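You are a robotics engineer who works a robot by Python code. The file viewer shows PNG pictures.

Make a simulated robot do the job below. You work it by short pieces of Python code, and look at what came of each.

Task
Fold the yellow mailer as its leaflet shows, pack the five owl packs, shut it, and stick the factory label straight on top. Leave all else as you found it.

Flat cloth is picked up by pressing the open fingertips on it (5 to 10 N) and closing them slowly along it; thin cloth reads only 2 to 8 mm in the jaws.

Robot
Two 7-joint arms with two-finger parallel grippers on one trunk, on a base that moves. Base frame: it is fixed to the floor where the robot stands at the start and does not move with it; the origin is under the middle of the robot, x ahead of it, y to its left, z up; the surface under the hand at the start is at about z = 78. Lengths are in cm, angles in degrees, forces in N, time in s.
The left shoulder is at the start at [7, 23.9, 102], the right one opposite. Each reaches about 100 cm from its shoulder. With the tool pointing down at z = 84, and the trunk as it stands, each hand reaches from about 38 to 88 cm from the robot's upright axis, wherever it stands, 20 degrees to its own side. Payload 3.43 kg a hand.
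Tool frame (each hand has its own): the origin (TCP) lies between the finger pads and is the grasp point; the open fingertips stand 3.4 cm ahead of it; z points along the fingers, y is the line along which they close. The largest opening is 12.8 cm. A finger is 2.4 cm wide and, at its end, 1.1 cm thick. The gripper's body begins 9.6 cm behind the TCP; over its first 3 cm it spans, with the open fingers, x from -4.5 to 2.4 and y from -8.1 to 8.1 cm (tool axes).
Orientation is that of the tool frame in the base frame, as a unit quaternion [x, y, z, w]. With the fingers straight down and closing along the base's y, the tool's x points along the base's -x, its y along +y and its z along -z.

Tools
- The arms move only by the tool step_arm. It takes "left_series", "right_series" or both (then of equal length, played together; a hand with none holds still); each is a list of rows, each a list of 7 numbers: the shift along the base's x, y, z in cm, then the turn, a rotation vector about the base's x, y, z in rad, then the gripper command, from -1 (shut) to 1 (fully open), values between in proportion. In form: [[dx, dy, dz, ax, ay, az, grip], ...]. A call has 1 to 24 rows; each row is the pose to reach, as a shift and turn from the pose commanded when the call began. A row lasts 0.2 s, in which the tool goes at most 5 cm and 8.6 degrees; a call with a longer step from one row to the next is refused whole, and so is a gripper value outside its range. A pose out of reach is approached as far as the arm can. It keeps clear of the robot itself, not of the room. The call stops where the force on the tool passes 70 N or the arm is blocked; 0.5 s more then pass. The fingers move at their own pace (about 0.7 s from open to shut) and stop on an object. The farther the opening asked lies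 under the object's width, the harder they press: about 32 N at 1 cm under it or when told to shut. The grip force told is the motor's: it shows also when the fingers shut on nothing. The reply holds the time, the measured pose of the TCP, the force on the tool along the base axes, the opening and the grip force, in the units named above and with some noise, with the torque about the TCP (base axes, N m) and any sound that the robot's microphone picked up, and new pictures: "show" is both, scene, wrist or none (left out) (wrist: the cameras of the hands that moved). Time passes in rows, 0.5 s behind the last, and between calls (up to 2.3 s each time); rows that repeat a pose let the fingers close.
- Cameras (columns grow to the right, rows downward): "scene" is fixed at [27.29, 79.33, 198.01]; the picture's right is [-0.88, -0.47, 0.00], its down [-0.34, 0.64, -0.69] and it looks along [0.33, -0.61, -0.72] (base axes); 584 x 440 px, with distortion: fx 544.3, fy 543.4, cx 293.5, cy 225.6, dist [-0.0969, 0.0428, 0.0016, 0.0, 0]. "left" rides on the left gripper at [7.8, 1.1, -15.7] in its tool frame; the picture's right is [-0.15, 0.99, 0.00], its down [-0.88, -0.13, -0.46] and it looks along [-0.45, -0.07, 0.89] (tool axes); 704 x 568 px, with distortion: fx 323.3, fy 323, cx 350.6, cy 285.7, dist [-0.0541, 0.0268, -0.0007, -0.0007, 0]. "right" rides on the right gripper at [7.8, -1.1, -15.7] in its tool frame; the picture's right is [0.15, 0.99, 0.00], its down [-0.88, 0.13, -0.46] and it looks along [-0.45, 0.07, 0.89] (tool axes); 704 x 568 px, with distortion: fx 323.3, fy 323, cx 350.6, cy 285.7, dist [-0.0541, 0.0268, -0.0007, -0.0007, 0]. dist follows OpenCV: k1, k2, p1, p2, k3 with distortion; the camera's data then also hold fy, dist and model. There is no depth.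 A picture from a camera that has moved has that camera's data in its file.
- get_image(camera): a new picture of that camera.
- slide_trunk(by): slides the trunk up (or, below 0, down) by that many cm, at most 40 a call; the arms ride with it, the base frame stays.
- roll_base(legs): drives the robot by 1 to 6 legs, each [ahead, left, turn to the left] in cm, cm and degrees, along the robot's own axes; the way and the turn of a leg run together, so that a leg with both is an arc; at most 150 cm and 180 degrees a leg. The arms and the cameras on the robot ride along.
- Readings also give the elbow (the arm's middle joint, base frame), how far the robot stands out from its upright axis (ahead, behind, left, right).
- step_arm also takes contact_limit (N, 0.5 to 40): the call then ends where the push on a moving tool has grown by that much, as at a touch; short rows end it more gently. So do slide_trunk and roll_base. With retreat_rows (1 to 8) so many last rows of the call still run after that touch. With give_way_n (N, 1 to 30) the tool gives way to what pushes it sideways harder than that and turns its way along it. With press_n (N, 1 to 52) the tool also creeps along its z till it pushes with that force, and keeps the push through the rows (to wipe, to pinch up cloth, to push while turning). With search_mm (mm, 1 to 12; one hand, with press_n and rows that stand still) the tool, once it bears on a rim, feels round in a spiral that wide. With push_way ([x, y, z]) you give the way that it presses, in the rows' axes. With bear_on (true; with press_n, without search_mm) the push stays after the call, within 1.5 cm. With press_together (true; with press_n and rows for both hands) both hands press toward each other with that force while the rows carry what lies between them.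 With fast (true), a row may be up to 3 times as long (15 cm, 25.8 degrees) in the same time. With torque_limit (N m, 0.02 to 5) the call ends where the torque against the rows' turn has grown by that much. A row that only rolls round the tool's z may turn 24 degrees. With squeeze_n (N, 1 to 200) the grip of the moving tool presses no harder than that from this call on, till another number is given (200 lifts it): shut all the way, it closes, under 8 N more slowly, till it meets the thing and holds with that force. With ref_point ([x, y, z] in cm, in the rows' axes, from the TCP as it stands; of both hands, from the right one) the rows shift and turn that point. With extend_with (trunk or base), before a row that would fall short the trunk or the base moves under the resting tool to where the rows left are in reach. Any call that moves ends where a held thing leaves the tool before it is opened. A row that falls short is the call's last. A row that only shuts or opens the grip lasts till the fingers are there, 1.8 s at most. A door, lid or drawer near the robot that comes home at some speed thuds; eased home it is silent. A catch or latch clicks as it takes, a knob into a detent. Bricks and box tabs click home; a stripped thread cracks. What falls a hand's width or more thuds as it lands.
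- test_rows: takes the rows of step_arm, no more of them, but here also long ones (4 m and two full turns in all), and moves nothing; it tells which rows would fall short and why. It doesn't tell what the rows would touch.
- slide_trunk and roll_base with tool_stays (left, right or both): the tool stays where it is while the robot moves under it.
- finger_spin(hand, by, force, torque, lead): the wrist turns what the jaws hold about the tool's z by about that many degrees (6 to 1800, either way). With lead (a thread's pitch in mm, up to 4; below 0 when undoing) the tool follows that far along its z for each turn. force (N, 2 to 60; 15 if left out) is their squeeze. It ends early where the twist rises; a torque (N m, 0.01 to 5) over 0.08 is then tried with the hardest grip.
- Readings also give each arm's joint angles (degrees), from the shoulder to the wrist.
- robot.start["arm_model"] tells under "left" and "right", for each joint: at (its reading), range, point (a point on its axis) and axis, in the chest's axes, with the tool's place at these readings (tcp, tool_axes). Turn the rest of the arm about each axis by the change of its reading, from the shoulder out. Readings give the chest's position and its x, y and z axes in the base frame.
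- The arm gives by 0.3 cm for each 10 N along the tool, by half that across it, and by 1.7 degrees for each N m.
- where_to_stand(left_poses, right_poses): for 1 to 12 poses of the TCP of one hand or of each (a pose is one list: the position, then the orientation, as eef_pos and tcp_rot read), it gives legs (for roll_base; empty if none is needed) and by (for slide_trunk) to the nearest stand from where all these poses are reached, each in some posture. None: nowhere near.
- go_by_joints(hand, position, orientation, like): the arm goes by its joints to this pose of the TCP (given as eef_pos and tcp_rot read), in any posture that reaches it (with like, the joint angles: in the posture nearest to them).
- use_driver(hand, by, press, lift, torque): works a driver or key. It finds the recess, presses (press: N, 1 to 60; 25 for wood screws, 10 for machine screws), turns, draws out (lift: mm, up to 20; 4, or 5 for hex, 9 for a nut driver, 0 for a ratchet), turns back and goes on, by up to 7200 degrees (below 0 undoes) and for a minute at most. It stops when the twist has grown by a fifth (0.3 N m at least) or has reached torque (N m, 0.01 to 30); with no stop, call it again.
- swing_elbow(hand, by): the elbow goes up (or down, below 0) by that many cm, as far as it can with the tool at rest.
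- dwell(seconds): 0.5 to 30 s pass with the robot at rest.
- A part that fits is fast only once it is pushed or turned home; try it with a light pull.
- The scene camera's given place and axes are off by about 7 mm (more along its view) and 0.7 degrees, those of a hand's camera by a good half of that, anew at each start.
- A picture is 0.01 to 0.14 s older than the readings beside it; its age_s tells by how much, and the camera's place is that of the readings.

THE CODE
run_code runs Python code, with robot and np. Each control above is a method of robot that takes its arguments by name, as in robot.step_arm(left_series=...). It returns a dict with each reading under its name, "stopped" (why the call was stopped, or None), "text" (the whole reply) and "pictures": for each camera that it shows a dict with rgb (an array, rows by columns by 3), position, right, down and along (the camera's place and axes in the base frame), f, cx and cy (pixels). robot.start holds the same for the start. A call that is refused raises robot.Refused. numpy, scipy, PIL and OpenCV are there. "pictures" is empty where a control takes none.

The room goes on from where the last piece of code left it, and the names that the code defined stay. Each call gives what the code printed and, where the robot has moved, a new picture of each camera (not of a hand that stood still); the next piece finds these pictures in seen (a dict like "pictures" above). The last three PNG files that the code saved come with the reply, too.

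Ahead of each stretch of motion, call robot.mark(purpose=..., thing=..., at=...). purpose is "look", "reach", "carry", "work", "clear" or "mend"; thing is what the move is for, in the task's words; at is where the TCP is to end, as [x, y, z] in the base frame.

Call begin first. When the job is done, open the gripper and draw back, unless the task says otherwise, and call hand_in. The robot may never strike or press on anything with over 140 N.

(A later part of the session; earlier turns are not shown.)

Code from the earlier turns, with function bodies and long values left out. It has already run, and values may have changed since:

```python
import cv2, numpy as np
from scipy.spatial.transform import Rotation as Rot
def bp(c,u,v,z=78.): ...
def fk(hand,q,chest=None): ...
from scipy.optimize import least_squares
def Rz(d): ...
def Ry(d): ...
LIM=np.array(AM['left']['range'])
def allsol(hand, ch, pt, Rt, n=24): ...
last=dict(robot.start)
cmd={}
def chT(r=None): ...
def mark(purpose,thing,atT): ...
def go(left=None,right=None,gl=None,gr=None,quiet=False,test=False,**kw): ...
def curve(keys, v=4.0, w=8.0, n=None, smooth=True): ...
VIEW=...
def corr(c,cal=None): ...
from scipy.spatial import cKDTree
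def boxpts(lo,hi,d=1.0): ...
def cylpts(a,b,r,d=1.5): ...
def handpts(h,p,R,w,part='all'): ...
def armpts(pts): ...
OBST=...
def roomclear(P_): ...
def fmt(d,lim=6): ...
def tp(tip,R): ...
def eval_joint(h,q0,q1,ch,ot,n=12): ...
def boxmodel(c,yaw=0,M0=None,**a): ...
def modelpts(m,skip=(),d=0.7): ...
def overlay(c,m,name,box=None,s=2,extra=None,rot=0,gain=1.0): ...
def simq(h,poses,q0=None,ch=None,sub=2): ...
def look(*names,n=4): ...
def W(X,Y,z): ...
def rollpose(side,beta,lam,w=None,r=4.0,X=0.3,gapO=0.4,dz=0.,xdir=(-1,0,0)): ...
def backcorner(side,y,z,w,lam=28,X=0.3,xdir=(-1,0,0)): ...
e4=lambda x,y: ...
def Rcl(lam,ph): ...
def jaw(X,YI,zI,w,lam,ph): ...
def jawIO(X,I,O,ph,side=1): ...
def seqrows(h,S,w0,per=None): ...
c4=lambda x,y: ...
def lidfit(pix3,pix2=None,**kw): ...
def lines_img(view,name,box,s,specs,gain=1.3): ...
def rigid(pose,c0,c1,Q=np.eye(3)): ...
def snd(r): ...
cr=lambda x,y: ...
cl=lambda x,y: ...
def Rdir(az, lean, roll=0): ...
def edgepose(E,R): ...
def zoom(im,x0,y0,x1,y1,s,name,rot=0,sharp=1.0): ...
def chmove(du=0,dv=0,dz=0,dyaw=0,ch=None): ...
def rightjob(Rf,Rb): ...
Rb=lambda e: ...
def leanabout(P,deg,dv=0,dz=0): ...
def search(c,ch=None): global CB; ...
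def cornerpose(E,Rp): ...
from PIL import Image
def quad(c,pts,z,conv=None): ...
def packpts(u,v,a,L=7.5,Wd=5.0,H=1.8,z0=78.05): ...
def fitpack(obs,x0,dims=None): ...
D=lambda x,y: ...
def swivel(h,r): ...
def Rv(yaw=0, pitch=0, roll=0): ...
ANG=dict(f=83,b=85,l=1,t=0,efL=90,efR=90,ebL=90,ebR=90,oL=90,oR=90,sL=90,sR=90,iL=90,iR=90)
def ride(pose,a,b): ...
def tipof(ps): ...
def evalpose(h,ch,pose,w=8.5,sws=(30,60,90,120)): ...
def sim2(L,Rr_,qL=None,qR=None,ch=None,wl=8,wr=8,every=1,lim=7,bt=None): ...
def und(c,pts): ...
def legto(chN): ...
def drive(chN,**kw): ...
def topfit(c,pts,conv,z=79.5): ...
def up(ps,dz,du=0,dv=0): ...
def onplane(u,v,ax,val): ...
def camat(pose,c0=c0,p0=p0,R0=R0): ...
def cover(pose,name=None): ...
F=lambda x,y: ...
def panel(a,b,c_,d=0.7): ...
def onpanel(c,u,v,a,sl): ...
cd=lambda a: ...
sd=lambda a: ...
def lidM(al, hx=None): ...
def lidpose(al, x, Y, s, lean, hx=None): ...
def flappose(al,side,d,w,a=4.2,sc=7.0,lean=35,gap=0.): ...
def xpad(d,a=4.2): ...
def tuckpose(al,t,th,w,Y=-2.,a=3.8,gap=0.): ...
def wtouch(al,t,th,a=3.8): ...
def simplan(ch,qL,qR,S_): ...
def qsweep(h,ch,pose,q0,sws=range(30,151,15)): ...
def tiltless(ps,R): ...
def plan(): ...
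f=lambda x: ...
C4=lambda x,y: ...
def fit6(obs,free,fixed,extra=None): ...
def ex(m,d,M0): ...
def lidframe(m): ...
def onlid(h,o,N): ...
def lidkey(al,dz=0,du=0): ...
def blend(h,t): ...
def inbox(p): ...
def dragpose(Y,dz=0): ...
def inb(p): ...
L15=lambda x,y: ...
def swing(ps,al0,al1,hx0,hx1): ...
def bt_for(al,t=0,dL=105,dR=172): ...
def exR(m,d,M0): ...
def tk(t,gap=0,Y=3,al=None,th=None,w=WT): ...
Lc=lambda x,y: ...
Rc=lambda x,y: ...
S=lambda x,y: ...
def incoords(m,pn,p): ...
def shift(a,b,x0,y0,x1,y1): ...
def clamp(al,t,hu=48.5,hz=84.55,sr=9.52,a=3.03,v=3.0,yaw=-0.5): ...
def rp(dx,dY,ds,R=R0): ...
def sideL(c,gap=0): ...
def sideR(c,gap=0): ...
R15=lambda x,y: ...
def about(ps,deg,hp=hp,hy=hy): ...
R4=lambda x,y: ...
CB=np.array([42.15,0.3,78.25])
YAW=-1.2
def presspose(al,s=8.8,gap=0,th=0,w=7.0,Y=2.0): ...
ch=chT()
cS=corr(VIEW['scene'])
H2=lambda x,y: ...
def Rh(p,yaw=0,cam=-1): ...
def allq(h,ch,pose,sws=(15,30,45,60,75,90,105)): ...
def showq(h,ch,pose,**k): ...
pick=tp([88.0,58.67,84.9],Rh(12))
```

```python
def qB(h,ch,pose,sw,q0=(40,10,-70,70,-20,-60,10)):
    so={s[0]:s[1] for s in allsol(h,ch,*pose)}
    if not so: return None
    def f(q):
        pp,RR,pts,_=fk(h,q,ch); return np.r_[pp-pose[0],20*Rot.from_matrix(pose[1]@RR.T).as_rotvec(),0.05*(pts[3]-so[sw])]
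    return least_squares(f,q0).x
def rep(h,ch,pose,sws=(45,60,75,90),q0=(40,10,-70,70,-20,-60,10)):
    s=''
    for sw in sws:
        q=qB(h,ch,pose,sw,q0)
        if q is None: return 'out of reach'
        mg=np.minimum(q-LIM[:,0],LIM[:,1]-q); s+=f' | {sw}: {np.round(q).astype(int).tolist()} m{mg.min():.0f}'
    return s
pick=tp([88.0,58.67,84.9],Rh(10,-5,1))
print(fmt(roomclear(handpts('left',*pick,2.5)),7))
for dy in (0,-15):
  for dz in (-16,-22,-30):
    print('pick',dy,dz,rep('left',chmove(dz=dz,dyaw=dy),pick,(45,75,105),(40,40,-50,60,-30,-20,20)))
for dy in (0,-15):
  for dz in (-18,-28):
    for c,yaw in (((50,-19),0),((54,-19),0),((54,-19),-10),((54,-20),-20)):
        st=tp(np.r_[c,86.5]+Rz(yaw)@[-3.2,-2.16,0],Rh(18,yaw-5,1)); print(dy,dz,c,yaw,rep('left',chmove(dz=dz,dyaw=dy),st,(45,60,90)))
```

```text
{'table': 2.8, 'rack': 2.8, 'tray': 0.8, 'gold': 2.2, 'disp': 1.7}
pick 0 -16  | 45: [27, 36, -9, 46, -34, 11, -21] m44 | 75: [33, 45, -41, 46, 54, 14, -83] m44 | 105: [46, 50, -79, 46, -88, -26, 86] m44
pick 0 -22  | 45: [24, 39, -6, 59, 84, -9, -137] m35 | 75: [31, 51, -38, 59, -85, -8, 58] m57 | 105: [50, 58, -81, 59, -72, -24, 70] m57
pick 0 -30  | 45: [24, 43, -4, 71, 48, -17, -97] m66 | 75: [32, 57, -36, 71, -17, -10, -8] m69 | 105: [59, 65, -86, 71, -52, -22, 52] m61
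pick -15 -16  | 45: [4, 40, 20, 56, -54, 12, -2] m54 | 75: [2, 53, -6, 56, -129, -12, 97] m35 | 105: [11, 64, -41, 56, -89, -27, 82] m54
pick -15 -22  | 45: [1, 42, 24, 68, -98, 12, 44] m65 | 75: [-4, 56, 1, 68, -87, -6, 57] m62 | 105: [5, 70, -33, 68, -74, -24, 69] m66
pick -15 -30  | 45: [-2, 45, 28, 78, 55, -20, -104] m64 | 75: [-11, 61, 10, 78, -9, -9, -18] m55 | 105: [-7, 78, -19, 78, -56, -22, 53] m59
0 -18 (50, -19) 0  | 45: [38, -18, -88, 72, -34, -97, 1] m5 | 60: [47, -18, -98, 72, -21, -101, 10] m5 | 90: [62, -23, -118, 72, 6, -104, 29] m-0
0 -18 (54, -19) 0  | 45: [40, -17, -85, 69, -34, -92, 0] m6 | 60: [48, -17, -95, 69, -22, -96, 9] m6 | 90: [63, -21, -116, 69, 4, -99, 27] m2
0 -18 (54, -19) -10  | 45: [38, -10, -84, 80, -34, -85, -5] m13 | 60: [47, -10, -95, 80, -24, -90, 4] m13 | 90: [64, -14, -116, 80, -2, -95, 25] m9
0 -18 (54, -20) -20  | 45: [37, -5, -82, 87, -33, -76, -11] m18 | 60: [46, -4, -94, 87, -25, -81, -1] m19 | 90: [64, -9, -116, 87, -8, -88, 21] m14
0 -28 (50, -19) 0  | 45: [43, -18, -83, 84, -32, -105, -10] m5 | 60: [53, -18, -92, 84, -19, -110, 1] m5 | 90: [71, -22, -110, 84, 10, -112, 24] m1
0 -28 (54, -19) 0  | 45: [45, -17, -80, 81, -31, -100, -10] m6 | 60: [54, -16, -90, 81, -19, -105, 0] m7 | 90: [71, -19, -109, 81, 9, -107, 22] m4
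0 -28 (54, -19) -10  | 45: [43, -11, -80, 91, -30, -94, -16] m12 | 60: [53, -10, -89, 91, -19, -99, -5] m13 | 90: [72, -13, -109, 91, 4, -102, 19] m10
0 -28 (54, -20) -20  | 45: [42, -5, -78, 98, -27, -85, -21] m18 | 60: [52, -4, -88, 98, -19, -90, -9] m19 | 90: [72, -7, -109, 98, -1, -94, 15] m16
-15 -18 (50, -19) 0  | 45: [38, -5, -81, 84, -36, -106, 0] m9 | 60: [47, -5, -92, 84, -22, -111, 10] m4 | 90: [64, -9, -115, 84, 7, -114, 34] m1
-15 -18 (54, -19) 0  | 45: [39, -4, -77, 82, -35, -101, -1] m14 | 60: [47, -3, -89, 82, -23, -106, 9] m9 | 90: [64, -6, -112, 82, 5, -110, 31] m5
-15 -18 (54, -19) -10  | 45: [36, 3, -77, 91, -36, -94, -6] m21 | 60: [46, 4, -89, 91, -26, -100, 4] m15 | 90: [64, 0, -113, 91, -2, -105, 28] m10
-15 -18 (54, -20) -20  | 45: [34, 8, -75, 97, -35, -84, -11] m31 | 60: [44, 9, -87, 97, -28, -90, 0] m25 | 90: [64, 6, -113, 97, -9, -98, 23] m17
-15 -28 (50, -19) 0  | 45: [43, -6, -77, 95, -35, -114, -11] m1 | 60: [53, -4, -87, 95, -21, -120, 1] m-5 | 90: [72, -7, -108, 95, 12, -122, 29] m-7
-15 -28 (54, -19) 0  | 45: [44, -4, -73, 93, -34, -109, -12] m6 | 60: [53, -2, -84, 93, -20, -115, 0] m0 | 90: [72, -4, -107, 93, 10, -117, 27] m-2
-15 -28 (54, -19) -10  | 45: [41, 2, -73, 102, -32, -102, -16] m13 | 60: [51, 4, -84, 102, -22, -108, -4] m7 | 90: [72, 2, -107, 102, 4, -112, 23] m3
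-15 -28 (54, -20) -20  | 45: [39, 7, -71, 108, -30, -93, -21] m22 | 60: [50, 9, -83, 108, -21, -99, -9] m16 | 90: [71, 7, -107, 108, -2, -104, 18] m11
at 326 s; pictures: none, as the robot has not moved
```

```python
def side(c,yaw,s,gap=0,dz=0,pitch=20):
    return tp(np.array([c[0],c[1],78.25+dz])+Rz(yaw)@np.array([0.6,s*(11.15+1.2+gap),3.1]),Rz(yaw)@Ry(-pitch)@Rv(90,-3*s))
C0=(42.15,0.3); Y0=-1.2
def boxpose(u,v,dz,yaw): return (np.array([u,v,78.25+dz]),Rz(yaw))
BK=[boxpose(*C0,0,Y0),boxpose(41.7,-1.5,0.8,Y0),boxpose(41.7,-12,1.0,Y0),boxpose(43.5,-19,1.0,-4),boxpose(48.5,-22.6,0.9,-11),boxpose(52.6,-23,0.45,-15.5),boxpose(53,-23,-0.05,-16)]
BPth=curve(BK,v=2.4,w=4)
yawof=lambda R:np.degrees(np.arctan2(R[1,0],R[0,0]))
KL=[cmd['left'],up(cmd['left'],1.3,0.3,1.2),tp(W(-1.5,9.5,8.8),Rz(YAW)@Ry(-12)@Rv(90,-2)),side(C0,Y0,1,1.0,4.2),side(C0,Y0,1,0.4)]
Ls=curve(KL,v=2.4,w=5); Rs=curve([cmd['right'],side(C0,Y0,-1,0.4)],n=len(Ls))
closed=boxmodel(CB,YAW,**{**ANG,'l':95,'b':85,'f':85,'dR':95,'dL':90,'t':85}); BT=cKDTree(modelpts(closed))
qL,qR=sim2(Ls,Rs,wl=7,wr=7,every=2,lim=5)
print(len(BPth))
for p,R in BPth[::2]:
    mm=modelpts(boxmodel(p,yawof(R),**{**ANG,'l':95,'b':85,'f':85,'dR':95,'dL':90,'t':85})); print(p,round(yawof(R),1),'leaf %.1f'%OBST['owlleaf'].query(mm)[0].min())
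qL,qR=sim2([side(p,yawof(R),1,0,p[2]-78.25) for p,R in BPth],[side(p,yawof(R),-1,0,p[2]-78.25) for p,R in BPth],qL=qL,qR=qR,wl=7,wr=7,every=2,lim=7)
st=tp(np.r_[53,-23,86.5]+Rz(-16)@[-3.2,-2.16,0],Rh(18,-16-5,1)); print(rep('left',chmove(dz=-20),st,(45,60,90)))
```

```text
0  L tip [37.3  3.2 85.2] el [ 41.  35. 121.] q [  55   14  -99   96 -126   78   10]  {'box': 0.7}
   R tip [ 41.9 -14.6  84.5] el [ 10. -34. 113.] q [ 28  31 -46  89  55 -81 -65]  {'box': 2.8}
   pair 7.9
2  L tip [39.2  7.  86.7] el [ 42.  40. 122.] q [  56   20 -101  104 -134   79   15]  {'box': 1.6}
   R tip [ 42.1 -14.1  83.6] el [  8. -34. 112.] q [ 26  31 -47  93  48 -78 -62]  {'table': 5.0, 'box': 2.1}
   pair 10.7
4  L tip [41.5 11.  86.9] el [ 41.  44. 123.] q [  56   26 -103  110 -144   78   18]  {'box': 1.4}
   R tip [ 42.2 -13.5  82.8] el [  7. -34. 112.] q [ 24  31 -49  96  40 -75 -58]  {'table': 3.8, 'box': 1.6}
   pair 12.8
6  L tip [43.  13.6 84.8] el [ 40.  46. 122.] q [  54   29 -106  110 -154   76   20]  {'box': 1.1}
   R tip [ 42.4 -12.9  82. ] el [  6. -33. 111.] q [ 21  30 -51  98  30 -73 -54]  {'table': 2.7, 'box': 1.0}
   pair 13.6
8  L tip [43.  13.  81.3] el [ 39.  45. 120.] q [  51   27 -107  104 -156   73   19]  {'table': 1.7, 'owlleaf': 4.2, 'box': 0.6}
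   R tip [ 42.5 -12.5  81.4] el [  5. -32. 110.] q [ 19  29 -52  99  23 -72 -52]  {'table': 1.9, 'box': 0.6}
   pair 11.5
14
[41.8  -0.79 78.86] -1.2 leaf 0.8
[41.7  -5.48 79.19] -1.2 leaf 1.2
[ 41.7  -10.21  79.25] -1.2 leaf 1.2
[ 42.05 -14.91  79.25] -2.3 leaf 1.3
[ 43.69 -19.32  79.25] -4.5 leaf 5.7
[ 47.34 -22.24  79.18] -9.6 leaf 8.3
[ 51.97 -22.98  78.86] -14.7 leaf 7.6
0  L tip [42.7 11.5 82. ] el [ 39.  44. 120.] q [  52   25 -106  104 -155   74   20]  {'table': 2.4, 'owlleaf': 4.8, 'box': 0.1}
   R tip [ 42.1 -13.2  82. ] el [  5. -33. 110.] q [ 19  30 -51 101  24 -72 -52]  {'table': 2.6, 'box': 1.3}
   pair 10.7
2  L tip [42.6  6.9 82.3] el [ 40.  39. 120.] q [  52   19 -105  100 -153   76   20]  {'table': 2.7, 'owlleaf': 5.1, 'box': 0.1}
   R tip [ 42.  -17.8  82.3] el [  4. -36. 112.] q [ 19  35 -50 100  28 -69 -55]  {'table': 2.9, 'box': 5.9}
   pair 10.7
4  L tip [42.6  2.1 82.3] el [ 39.  35. 119.] q [  52   13 -104   95 -151   77   19]  {'table': 2.8, 'owlleaf': 5.1, 'box': 0.1}
   R tip [ 42.  -22.6  82.3] el [  3. -38. 114.] q [ 20  39 -48  98  32 -65 -58]  {'table': 3.0}
   pair 10.7
6  L tip [43.1 -2.6 82.4] el [ 39.  31. 119.] q [  52    7 -103   88 -149   76   17]  {'table': 2.7, 'owlleaf': 4.6, 'box': 0.1}
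   R tip [ 42.2 -27.3  82.4] el [  2. -40. 115.] q [ 20  42 -47  96  37 -62 -62]  {'table': 2.9}
   pair 10.7
8  L tip [45.3 -7.1 82.3] el [ 39.  27. 120.] q [  54    2 -102   79 -146   72   11]  {'table': 2.7, 'owlleaf': 4.1, 'box': 0.0}
   R tip [ 43.3 -31.7  82.3] el [  2. -41. 116.] q [ 22  43 -45  91  41 -60 -65]  {'table': 2.7}
   pair 10.7
10  L tip [ 50.  -10.2  82.3] el [ 39.  24. 121.] q [  56   -2 -102   67 -141   64   -1]  {'table': 2.6, 'owlleaf': 6.3, 'box': 0.1}
   R tip [ 45.9 -34.5  82.3] el [  4. -40. 116.] q [ 25  41 -44  85  41 -60 -64]  {'table': 2.6, 'sill': 4.9}
   pair 10.7
12  L tip [ 55.7 -11.2  82. ] el [ 39.  22. 122.] q [  57   -4 -101   54 -134   56  -15]  {'table': 2.3, 'owlleaf': 3.7, 'box': 0.2}
   R tip [ 49.4 -35.1  82. ] el [  8. -38. 115.] q [ 28  37 -44  78  39 -61 -62]  {'table': 2.3, 'sill': 4.9}
   pair 10.7
13  L tip [ 57.  -11.3  81.3] el [ 38.  21. 122.] q [  57   -5 -101   49 -132   53  -20]  {'table': 1.6, 'owlleaf': 3.2, 'box': 1.1}
   R tip [ 50.2 -35.   81.3] el [  8. -38. 115.] q [ 29  36 -44  75  39 -60 -61]  {'table': 1.6, 'sill': 5.1}
   pair 10.7
 | 45: [39, -11, -83, 81, -33, -81, -9] m12 | 60: [48, -11, -94, 81, -23, -86, 1] m12 | 90: [65, -15, -115, 81, -3, -91, 21] m8
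at 326 s; pictures: none, as the robot has not moved
```

```python
def side(c,yaw,s,gap=0,dz=0):
    pitch,roll,off=(20,-3,0) if s>0 else (8,-2,0.12)
    return tp(np.array([c[0],c[1],78.25+dz])+Rz(yaw)@np.array([0.6,s*(11.15+1.2+off+gap),3.1]),Rz(yaw)@Ry(-pitch)@Rv(90,roll))
CF=(51.5,-22.); YF=-16
BK=[boxpose(*C0,0,Y0),boxpose(41.6,-1.2,0.8,Y0),boxpose(41.6,-12,1.0,Y0),boxpose(43.3,-18.6,1.0,-4),boxpose(47.5,-21.7,0.9,-11),boxpose(51.1,-22,0.45,-15.5),boxpose(*CF,-0.05,YF)]
BPth=curve(BK,v=2.4,w=4)
KL=[cmd['left'],up(cmd['left'],1.4,0.3,1.0),tp(W(-1.5,9.5,9.2),Rz(YAW)@Ry(-12)@Rv(90,-2)),side(C0,Y0,1,1.1,4.6),side(C0,Y0,1,0.45)]
Ls=curve(KL,v=2.4,w=5); Rs=curve([cmd['right'],side(C0,Y0,-1,0.45)],n=len(Ls))
qL,qR=sim2(Ls,Rs,wl=7,wr=7,every=2,lim=5)
qL,qR=sim2([side(p,yawof(R),1,0,p[2]-78.25) for p,R in BPth],[side(p,yawof(R),-1,0,p[2]-78.25) for p,R in BPth],qL=qL,qR=qR,wl=7,wr=7,every=3,lim=9)
```

```text
0  L tip [37.3  3.1 85.3] el [ 41.  35. 121.] q [  55   14  -99   96 -126   78   10]  {'box': 0.8}
   R tip [ 41.9 -14.7  84.6] el [ 10. -34. 113.] q [ 28  30 -46  89  56 -82 -65]  {'box': 2.8}
   pair 7.8
2  L tip [39.3  7.  87. ] el [ 42.  40. 123.] q [  57   20 -101  105 -134   79   15]  {'box': 1.9}
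   R tip [ 42.1 -14.1  83.7] el [ 10. -34. 113.] q [ 28  29 -49  91  49 -82 -61]  {'box': 2.2}
   pair 10.3
4  L tip [41.5 11.1 87.3] el [ 41.  44. 123.] q [  57   26 -103  111 -144   79   18]  {'box': 1.7}
   R tip [ 42.2 -13.6  82.8] el [ 10. -33. 112.] q [ 28  28 -51  92  42 -82 -57]  {'table': 4.3, 'box': 1.7}
   pair 12.0
6  L tip [43.  13.7 84.9] el [ 40.  46. 122.] q [  54   29 -106  110 -154   76   20]  {'box': 1.2}
   R tip [ 42.4 -13.   82. ] el [ 11. -31. 112.] q [ 28  26 -54  93  35 -83 -54]  {'table': 3.5, 'box': 1.1}
   pair 12.3
8  L tip [43.  13.1 81.3] el [ 39.  45. 120.] q [  51   27 -107  104 -156   73   19]  {'table': 1.7, 'owlleaf': 4.2, 'box': 0.6}
   R tip [ 42.5 -12.6  81.4] el [ 11. -30. 111.] q [ 28  25 -56  93  30 -84 -51]  {'table': 2.7, 'box': 0.6}
   pair 9.9
0  L tip [42.6 11.7 82. ] el [ 39.  44. 120.] q [  52   25 -106  105 -155   74   20]  {'table': 2.4, 'owlleaf': 4.9, 'box': 0.1}
   R tip [ 42.  -13.1  82. ] el [ 10. -31. 111.] q [ 27  26 -56  94  30 -85 -51]  {'table': 3.4, 'box': 1.1}
   pair 9.1
3  L tip [42.5  5.1 82.3] el [ 40.  38. 119.] q [  52   17 -105   98 -152   77   20]  {'table': 2.8, 'owlleaf': 5.2, 'box': 0.1}
   R tip [ 41.9 -19.8  82.3] el [  9. -35. 113.] q [ 27  32 -53  94  35 -82 -56]  {'table': 3.8, 'box': 7.8}
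   pair 9.1
6  L tip [42.8 -1.6 82.4] el [ 39.  31. 119.] q [  52    9 -103   89 -150   76   17]  {'table': 2.7, 'owlleaf': 4.9, 'box': 0.1}
   R tip [ 41.9 -26.4  82.4] el [  7. -38. 115.] q [ 28  37 -51  91  39 -78 -61]  {'table': 3.8}
   pair 9.1
9  L tip [46.4 -7.8 82.3] el [ 39.  26. 120.] q [  54    1 -102   76 -145   70    8]  {'table': 2.7, 'owlleaf': 4.3, 'box': 0.1}
   R tip [ 43.6 -32.4  82.3] el [  8. -39. 116.] q [ 30  38 -48  84  42 -75 -64]  {'table': 3.6, 'sill': 7.9}
   pair 9.1
12  L tip [ 54.3 -10.2  82. ] el [ 39.  23. 122.] q [  57   -2 -102   59 -136   58  -12]  {'table': 2.3, 'owlleaf': 3.5, 'box': 0.1}
   R tip [ 48.  -34.2  82. ] el [ 12. -37. 116.] q [ 34  33 -47  73  41 -75 -62]  {'table': 3.2, 'sill': 7.0}
   pair 9.1
13  L tip [ 55.5 -10.3  81.3] el [ 39.  23. 122.] q [  57   -3 -101   55 -134   55  -16]  {'table': 1.6, 'owlleaf': 2.8, 'box': 0.2}
   R tip [ 48.6 -34.2  81.3] el [ 13. -36. 116.] q [ 35  32 -47  70  41 -74 -62]  {'table': 2.6, 'sill': 7.3}
   pair 9.1
at 326 s; pictures: none, as the robot has not moved
```

```python
mark('reach','yellow mailer',Ls[-1][0])
r=go(left=Ls,right=Rs)
look('left','right','scene')
m=boxmodel(CB,YAW,**{**ANG,'l':95,'b':85,'f':85,'dR':95,'dL':90,'t':85}); m={k:m[k] for k in ('base','front','back','lid','oL','oR')}
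overlay(VIEW['left'],m,'l.png',s=1.5,gain=1.4)
overlay(VIEW['right'],m,'r.png',s=1.5,gain=1.4)
```

```text
t 328.5 stopped: None {"left joints allow a turn about the tool's z of": [230.0, -170.0], "right joints allow a turn about the tool's z of": [170.0, -170.0], 'stops so far': 1}
  left tip [43.1  13.09 81.29] z [ 0.34 -0.06 -0.94] F [ 0.28 -0.54 -0.2 ] M [ 0.02  0.01 -0.02] w 7.05 0.0 el [ 39.45  45.48 120.08] q [  52   27 -107  105 -156   74   20]
  right tip [ 42.56 -12.59  81.14] z [ 0.14 -0.04 -0.99] F [-0.11  1.01  0.5 ] M [-0.01  0.01 -0.01] w 7.05 0.0 el [ 10.44 -30.55 110.89] q [ 27  25 -56  94  29 -84 -51]
at 328 s; pictures: scene, right, left, l.png, r.png
```

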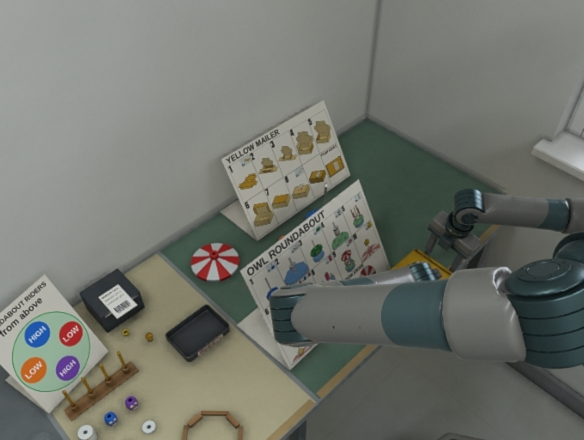

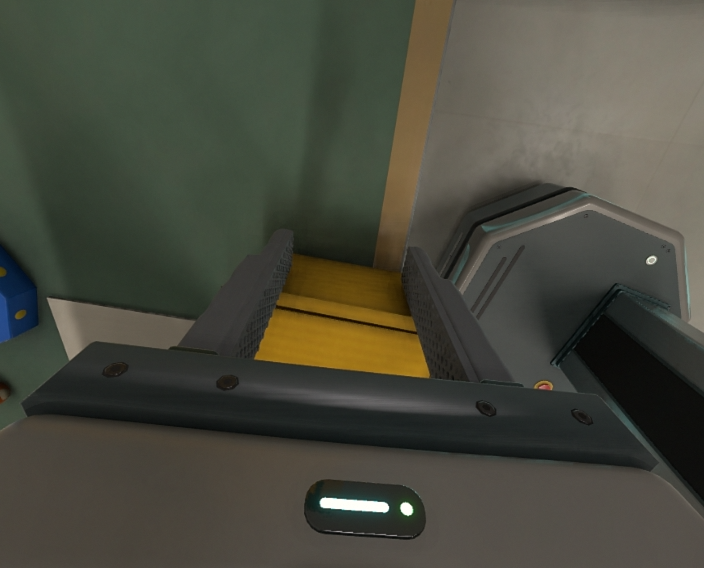

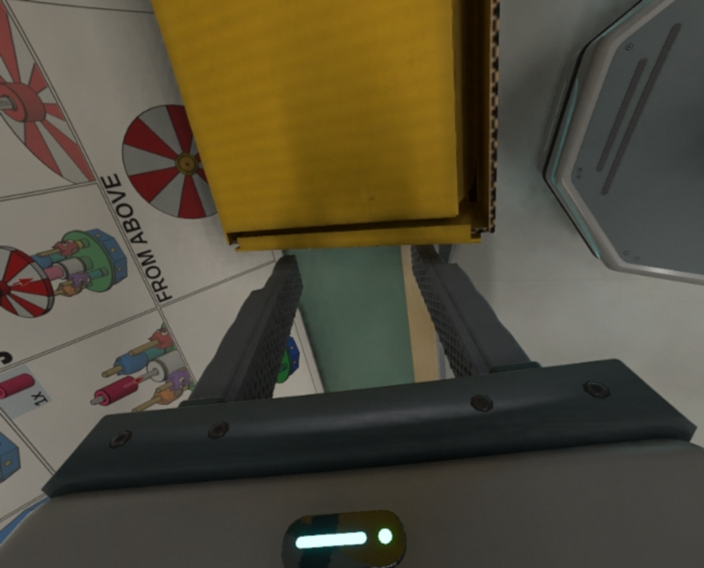

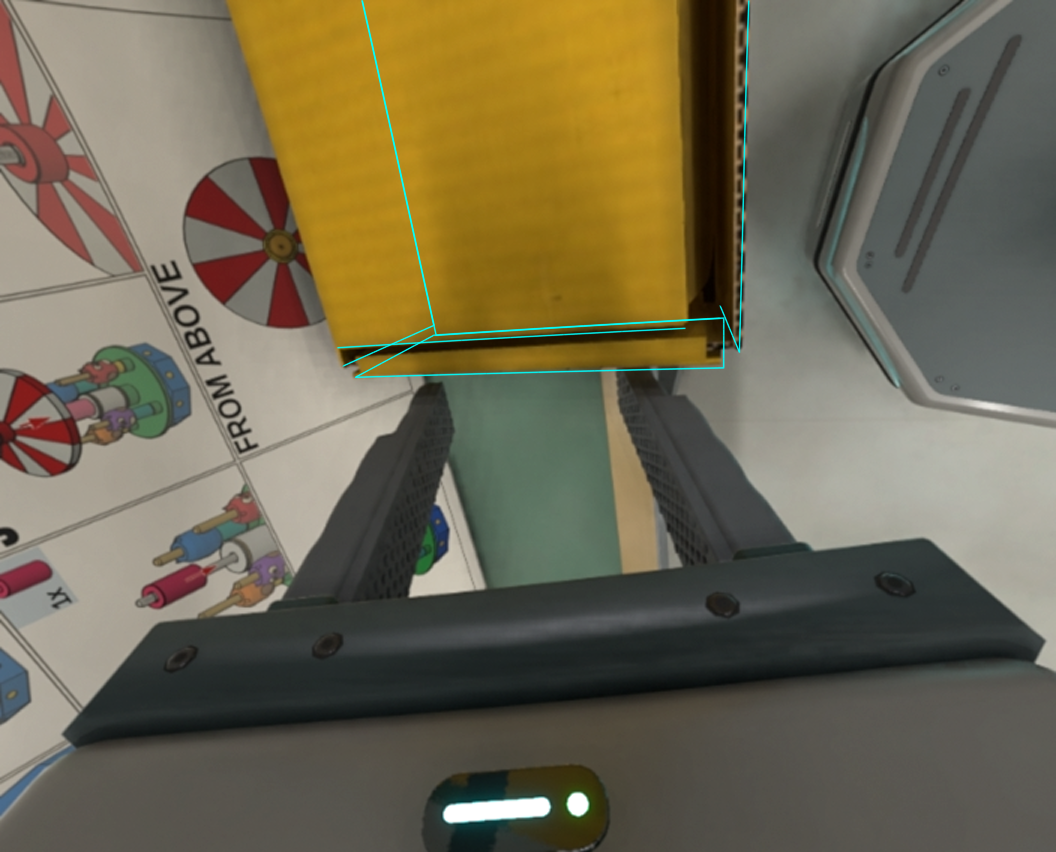

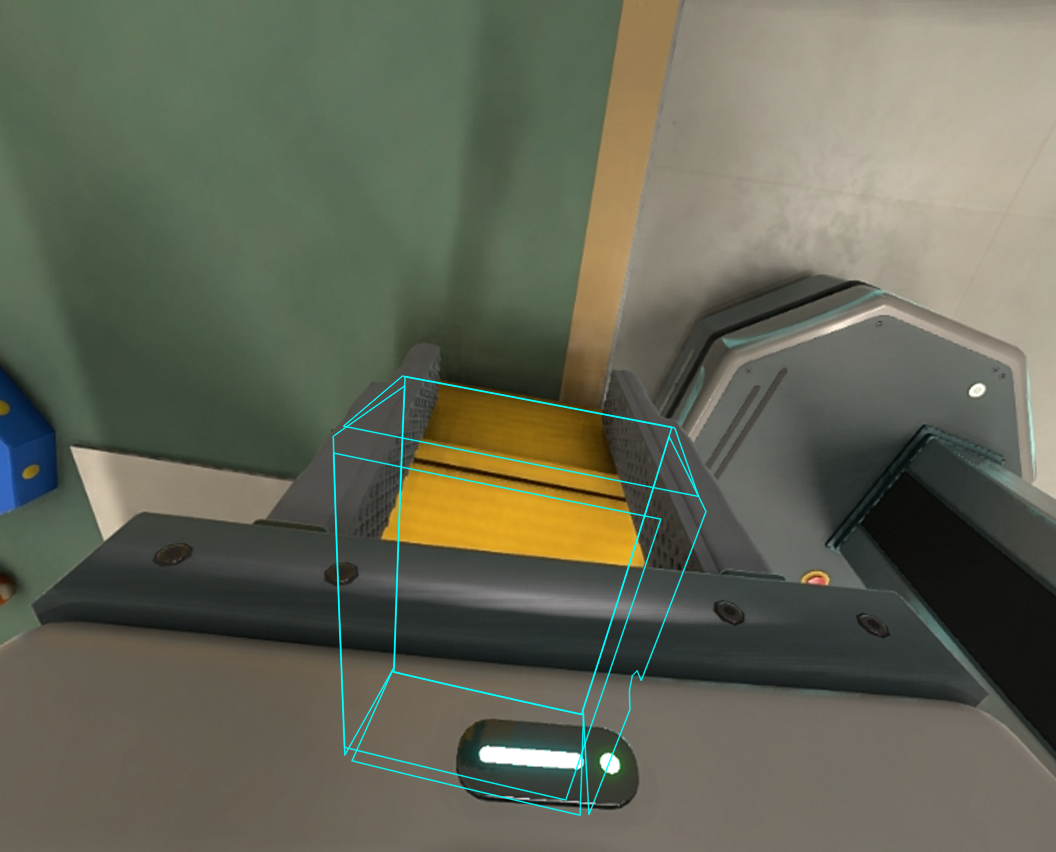

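```python
Ls=curve([cmd['left'],side(C0,Y0,1,-0.3)],n=3); Rs=curve([cmd['right'],side(C0,Y0,-1,-0.3)],n=3)
mark('reach','yellow mailer',Ls[-1][0])
r=go(left=Ls,right=Rs)
```

```text
t 329.4 stopped: None {"left joints allow a turn about the tool's z of": [230.0, -170.0], "right joints allow a turn about the tool's z of": [170.0, -170.0], 'stops so far': 1}
  left tip [43.1  12.35 81.31] z [ 0.34 -0.06 -0.94] F [-0.41  2.28 -0.2 ] M [0.05 0.01 0.04] w 7.05 0.0 el [ 39.17  44.61 120.23] q [  52   26 -106  104 -156   74   20]
  right tip [ 42.42 -11.97  81.02] z [ 0.14 -0.04 -0.99] F [ 0.08 -2.59  0.2 ] M [ 0.01 -0.02  0.04] w 7.05 0.4 el [ 10.46 -29.98 110.84] q [ 27  25 -56  94  29 -85 -50]
at 329 s; pictures: scene, right, left
```

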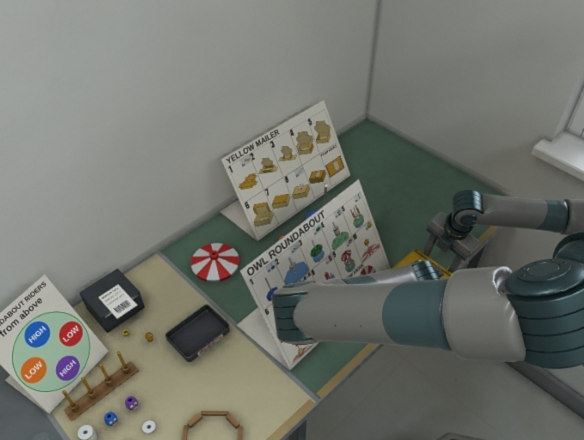

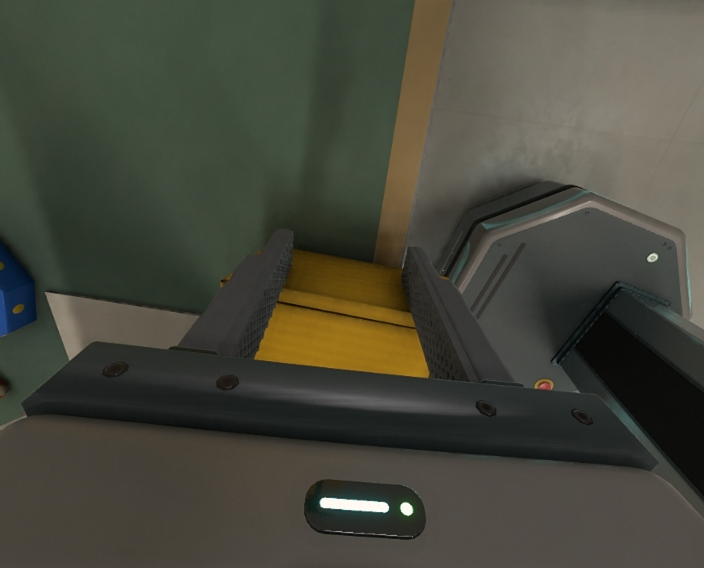

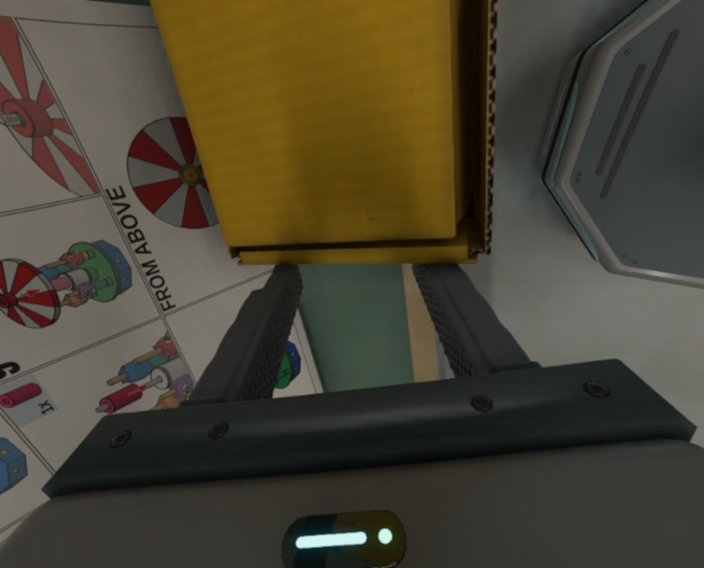

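```python
BK=[boxpose(*C0,0,Y0),boxpose(41.7,-1.0,0.6,Y0),boxpose(41.6,-12,0.8,Y0),boxpose(43.3,-18.6,0.8,-4),boxpose(47.5,-21.7,0.8,-11),boxpose(51.1,-22,0.45,-15.5),boxpose(*CF,-0.1,YF)]
BPth=[BK[0]]+curve(BK,v=2.2,w=4)
Ls=[side(p,yawof(R),1,-0.62,p[2]-78.25) for p,R in BPth]; Rs=[side(p,yawof(R),-1,-0.62,p[2]-78.25) for p,R in BPth]
print(len(Ls)); t=go(left=Ls,right=Rs,test=True)
assert 'short' not in t
mark('carry','yellow mailer',Ls[-1][0])
r=go(left=Ls,right=Rs)
look('left','right','scene')
CB=np.array([*CF,78.25]); YAW=YF
m=boxmodel(CB,YAW,**{**ANG,'l':95,'b':85,'f':85,'dR':95,'dL':90,'t':85}); m={k:m[k] for k in ('base','front','back','lid','oL','oR')}
overlay(VIEW['left'],m,'l.png',s=1.5,gain=1.4)
overlay(VIEW['right'],m,'r.png',s=1.5,gain=1.4)
```

```text
16
test: every row is in reach
t 333.1 stopped: None {"left joints allow a turn about the tool's z of": [170.0, -210.0], "right joints allow a turn about the tool's z of": [290.0, -120.0], 'stops so far': 1}
  left tip [ 55.46 -10.66  81.14] z [ 0.32 -0.14 -0.94] F [1.51 5.51 0.4 ] M [ 0.17 -0.04  0.11] w 7.05 0.0 el [ 38.73  22.55 121.96] q [  57   -3 -101   56 -135   56  -15]
  right tip [ 48.44 -34.    81.02] z [ 0.12 -0.07 -0.99] F [-3.99 -6.29  4.8 ] M [0.05 0.07 0.19] w 7.09 1.4 el [ 12.04 -36.31 116.33] q [ 34  33 -48  72  41 -74 -61]
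at 333 s; pictures: scene, right, left, l.png, r.png
```

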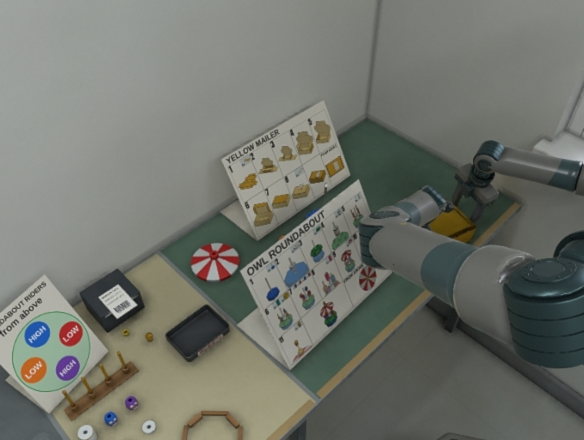

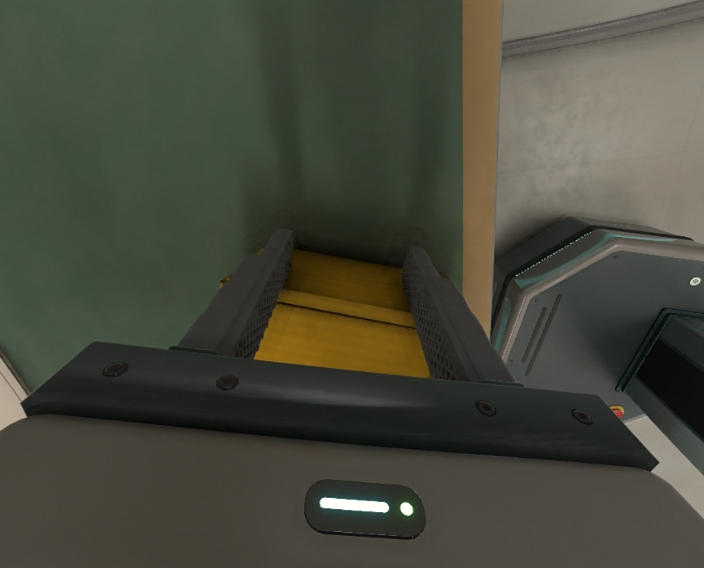

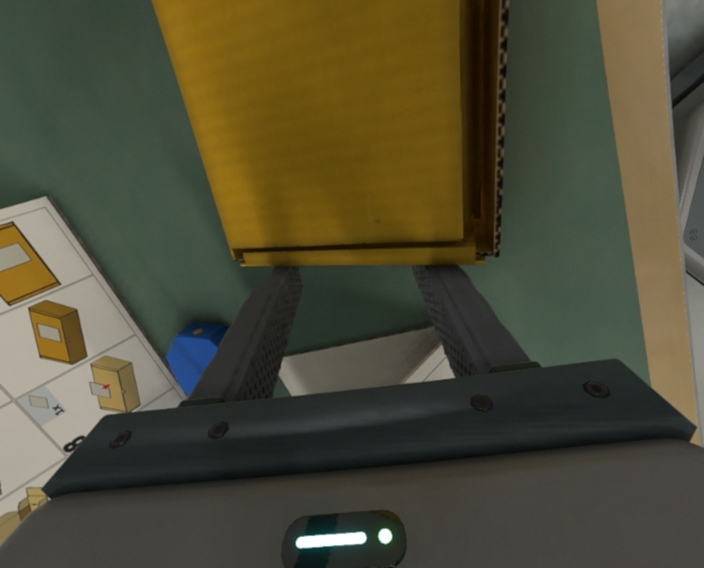

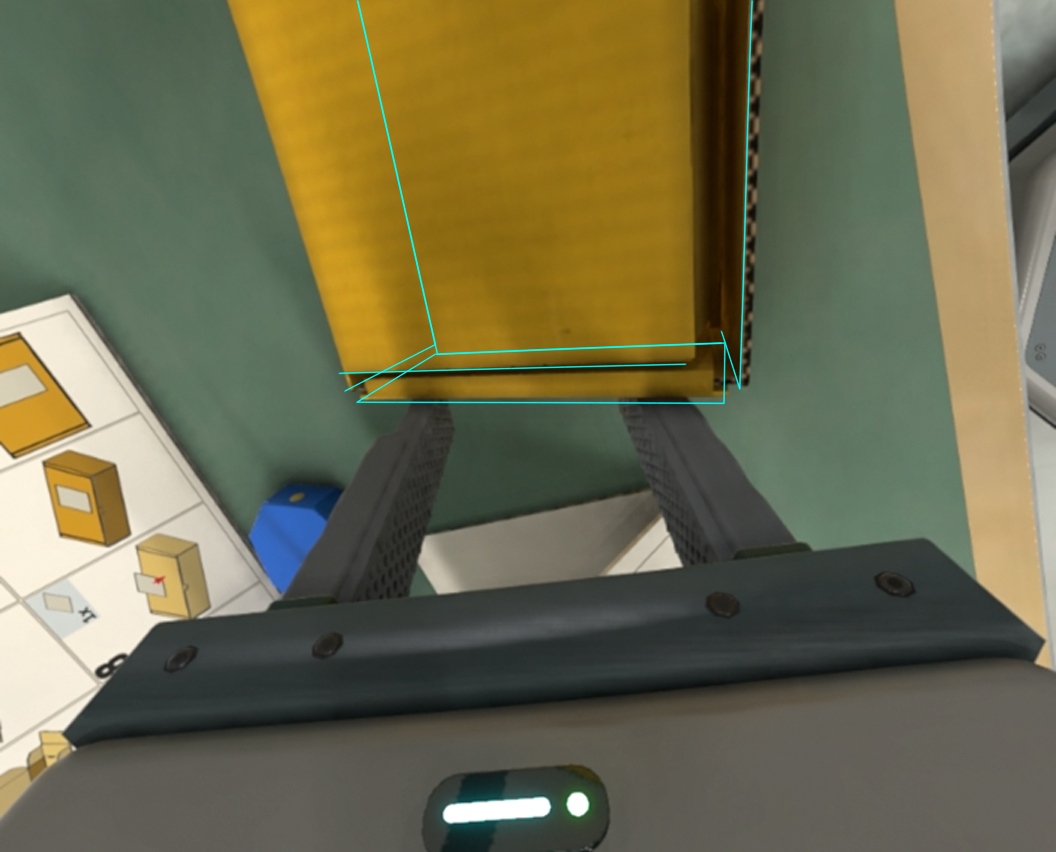

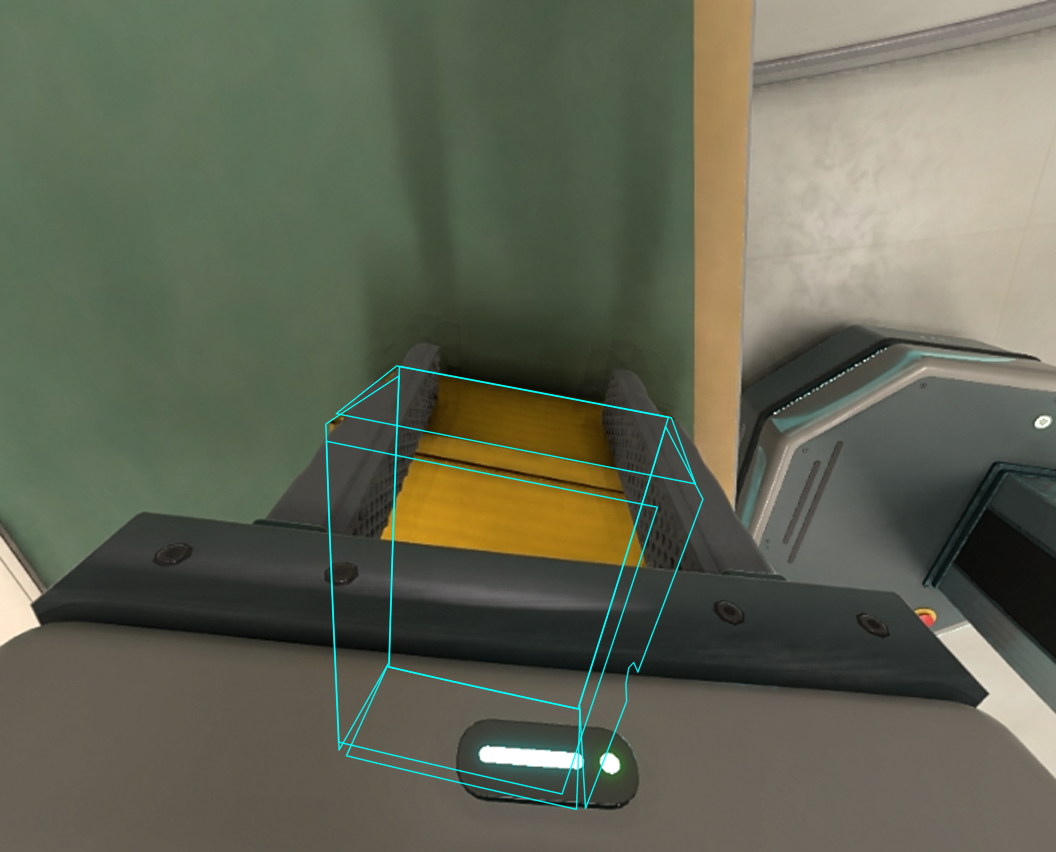

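```python
look('left',n=8)
zoom(np.clip(VIEW['left']['rgb']*1.5,0,255).astype(np.uint8),0,185,190,465,4.5,'l.png',rot=-1,sharp=0.6)
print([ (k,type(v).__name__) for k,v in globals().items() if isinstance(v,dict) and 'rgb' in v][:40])
import glob; print(sorted(glob.glob('*.png'))[:80])
```

```text
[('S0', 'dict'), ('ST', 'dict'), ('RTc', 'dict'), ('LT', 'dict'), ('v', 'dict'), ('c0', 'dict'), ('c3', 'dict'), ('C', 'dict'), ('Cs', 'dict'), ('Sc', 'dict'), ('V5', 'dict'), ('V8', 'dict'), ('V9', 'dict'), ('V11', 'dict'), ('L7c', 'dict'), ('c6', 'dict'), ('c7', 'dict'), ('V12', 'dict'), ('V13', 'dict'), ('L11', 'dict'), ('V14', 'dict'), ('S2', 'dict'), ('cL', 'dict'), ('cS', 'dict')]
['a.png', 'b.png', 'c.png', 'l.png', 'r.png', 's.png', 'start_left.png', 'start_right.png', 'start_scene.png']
at 333 s; pictures: l.png
```

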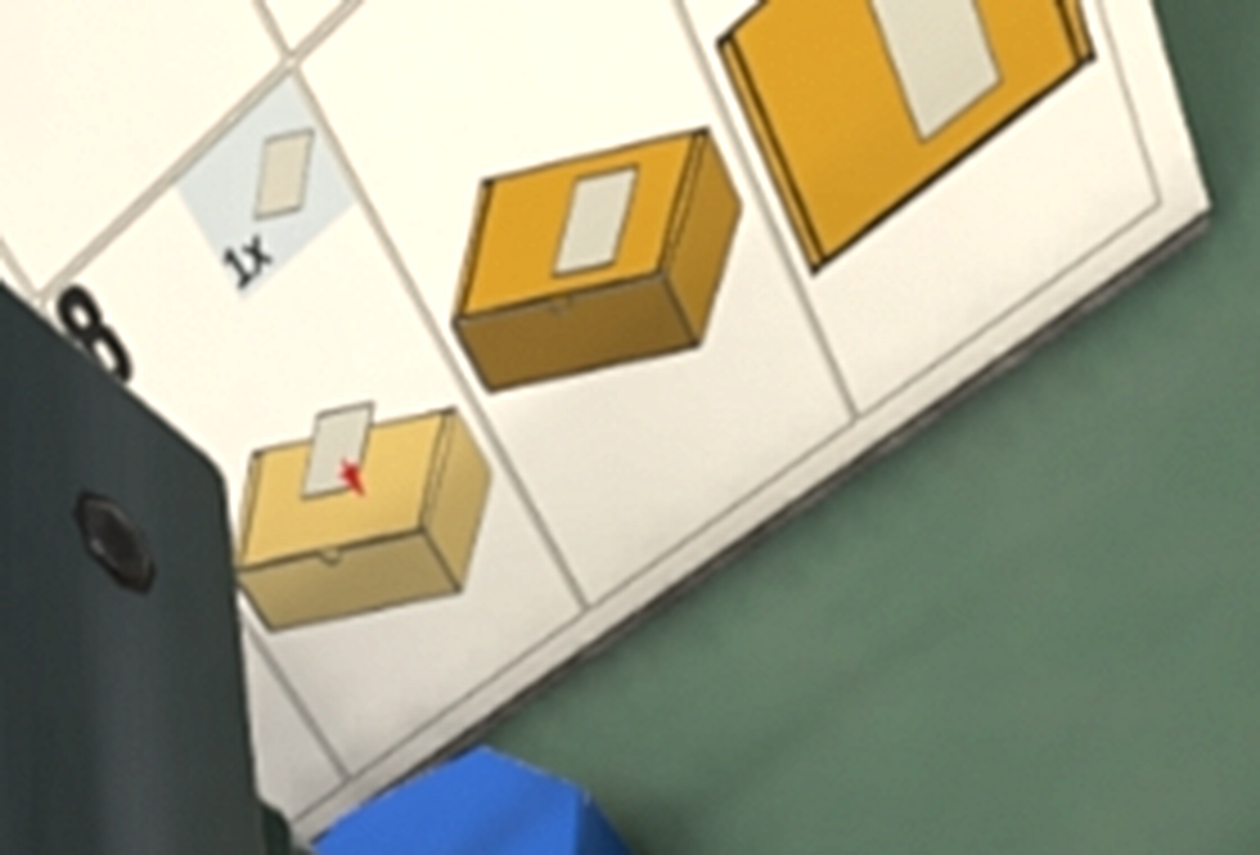

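```python
closed=boxmodel(CB,YAW,**{**ANG,'l':95,'b':85,'f':85,'dR':95,'dL':90,'t':85}); BT=cKDTree(modelpts(closed))
ch=chT(); chL=chmove(dz=-20)
PY=-6; PP=10
LAB=np.array([91.2,58.67,84.9])
def pickpose(back=0,dz=0,p=PP): 
    R=Rh(p,PY,1); return tp(np.array([88.0,58.67,84.9+dz])-back*R[:,2],R)
pre=pickpose(12,3)
print('pre',tipof(pre),rep('left',chL,pre,(60,75,90,105),(40,50,-50,70,-40,-25,30)))
print('pick',rep('left',chL,pickpose(),(60,75,90,105),(40,50,-50,70,-40,-25,30)))
qE=qB('left',chL,pre,90,(40,50,-50,70,-40,-25,30))
for top in ((45,-6,104),(42,0,110),(45,-4,114)):
    Rtop=Rz(-10)@Ry(-30)@Rv(90,-3)
    Ls=curve([cmd['left'],side(CF,YF,1,0.35,0.8),tp(W(-2,13,10),cmd['left'][1]),tp(top,Rtop)],v=4,w=7)
    els,qs,es=simq('left',Ls,sub=2); print(top,np.round(qs[-1]),es.max(), eval_joint('left',qs[-1],qE,ch,{'box':BT}))
```

```text
pre [76.25 59.91 89.98]  | 60: [0, 48, 2, 88, 26, -11, -67] m56 | 75: [1, 57, -11, 88, -28, -11, -3] m56 | 90: [7, 66, -28, 88, -52, -19, 32] m56 | 105: [25, 73, -56, 88, -58, -28, 48] m56
pick  | 60: [27, 44, -22, 55, -188, -4, 147] m-24 | 75: [31, 49, -39, 55, -114, -9, 86] m50 | 90: [39, 53, -58, 55, -93, -16, 78] m53 | 105: [49, 56, -80, 55, -81, -24, 79] m53
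(45, -6, 104) [  69.    7.  -98.  110. -142.   94.   17.] 0.015593543543707924 (np.float64(1.1359032771605182), np.float64(8.805735360373907), {'table': np.float64(15.998167865374825), 'wall': np.float64(42.93142440997758), 'back': np.float64(28.42716308379397), 'sill': np.float64(40.2730305051882), 'owlleaf': np.float64(0.1732556712052065), 'yleaf': np.float64(27.745748391784115), 'pole': np.float64(21.958420457179294), 'workcard': np.float64(44.18156126290646), 'largeowls': np.float64(73.08557187441609), 'glue': np.float64(67.05627462749342), 'riders': np.float64(22.087929525526125), 'rack': np.float64(16.527352201117758), 'tray': np.float64(16.96347626828033), 'gold': np.float64(20.831585006913595), 'disp': np.float64(21.933277467217433), 'box': np.float64(13.162056218721018)})
(42, 0, 110) [  73.   13.  -95.  126. -137.  103.   22.] 0.016908116821131795 (np.float64(1.1985543601075639), np.float64(10.63359756115156), {'table': np.float64(21.047323373766133), 'wall': np.float64(48.92951215085683), 'back': np.float64(28.42716308379397), 'sill': np.float64(45.24998779962566), 'owlleaf': np.float64(0.25548586131128115), 'yleaf': np.float64(29.687502409289497), 'pole': np.float64(24.03178195774798), 'workcard': np.float64(44.18156126290646), 'largeowls': np.float64(73.08557187441609), 'glue': np.float64(67.05627462749342), 'riders': np.float64(22.087929525526125), 'rack': np.float64(16.527352201117758), 'tray': np.float64(19.58055299166944), 'gold': np.float64(22.245994358860827), 'disp': np.float64(22.974407048498595), 'box': np.float64(19.23827204692646)})
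(45, -4, 114) [  77.    9.  -91.  119. -132.  101.   18.] 0.016217022653562386 (np.float64(1.1612875544900996), np.float64(10.421178001033114), {'table': np.float64(22.072937972653094), 'wall': np.float64(44.92746776809016), 'back': np.float64(28.42716308379397), 'sill': np.float64(43.033098408024294), 'owlleaf': np.float64(0.31507678288554425), 'yleaf': np.float64(28.514567997263196), 'pole': np.float64(21.696402809209008), 'workcard': np.float64(44.18156126290646), 'largeowls': np.float64(73.08557187441609), 'glue': np.float64(67.05627462749342), 'riders': np.float64(22.087929525526125), 'rack': np.float64(16.527352201117758), 'tray': np.float64(20.07682855188145), 'gold': np.float64(22.245994358860827), 'disp': np.float64(22.723575986457988), 'box': np.float64(20.609841709302852)})
at 333 s; pictures: none, as the robot has not moved
```

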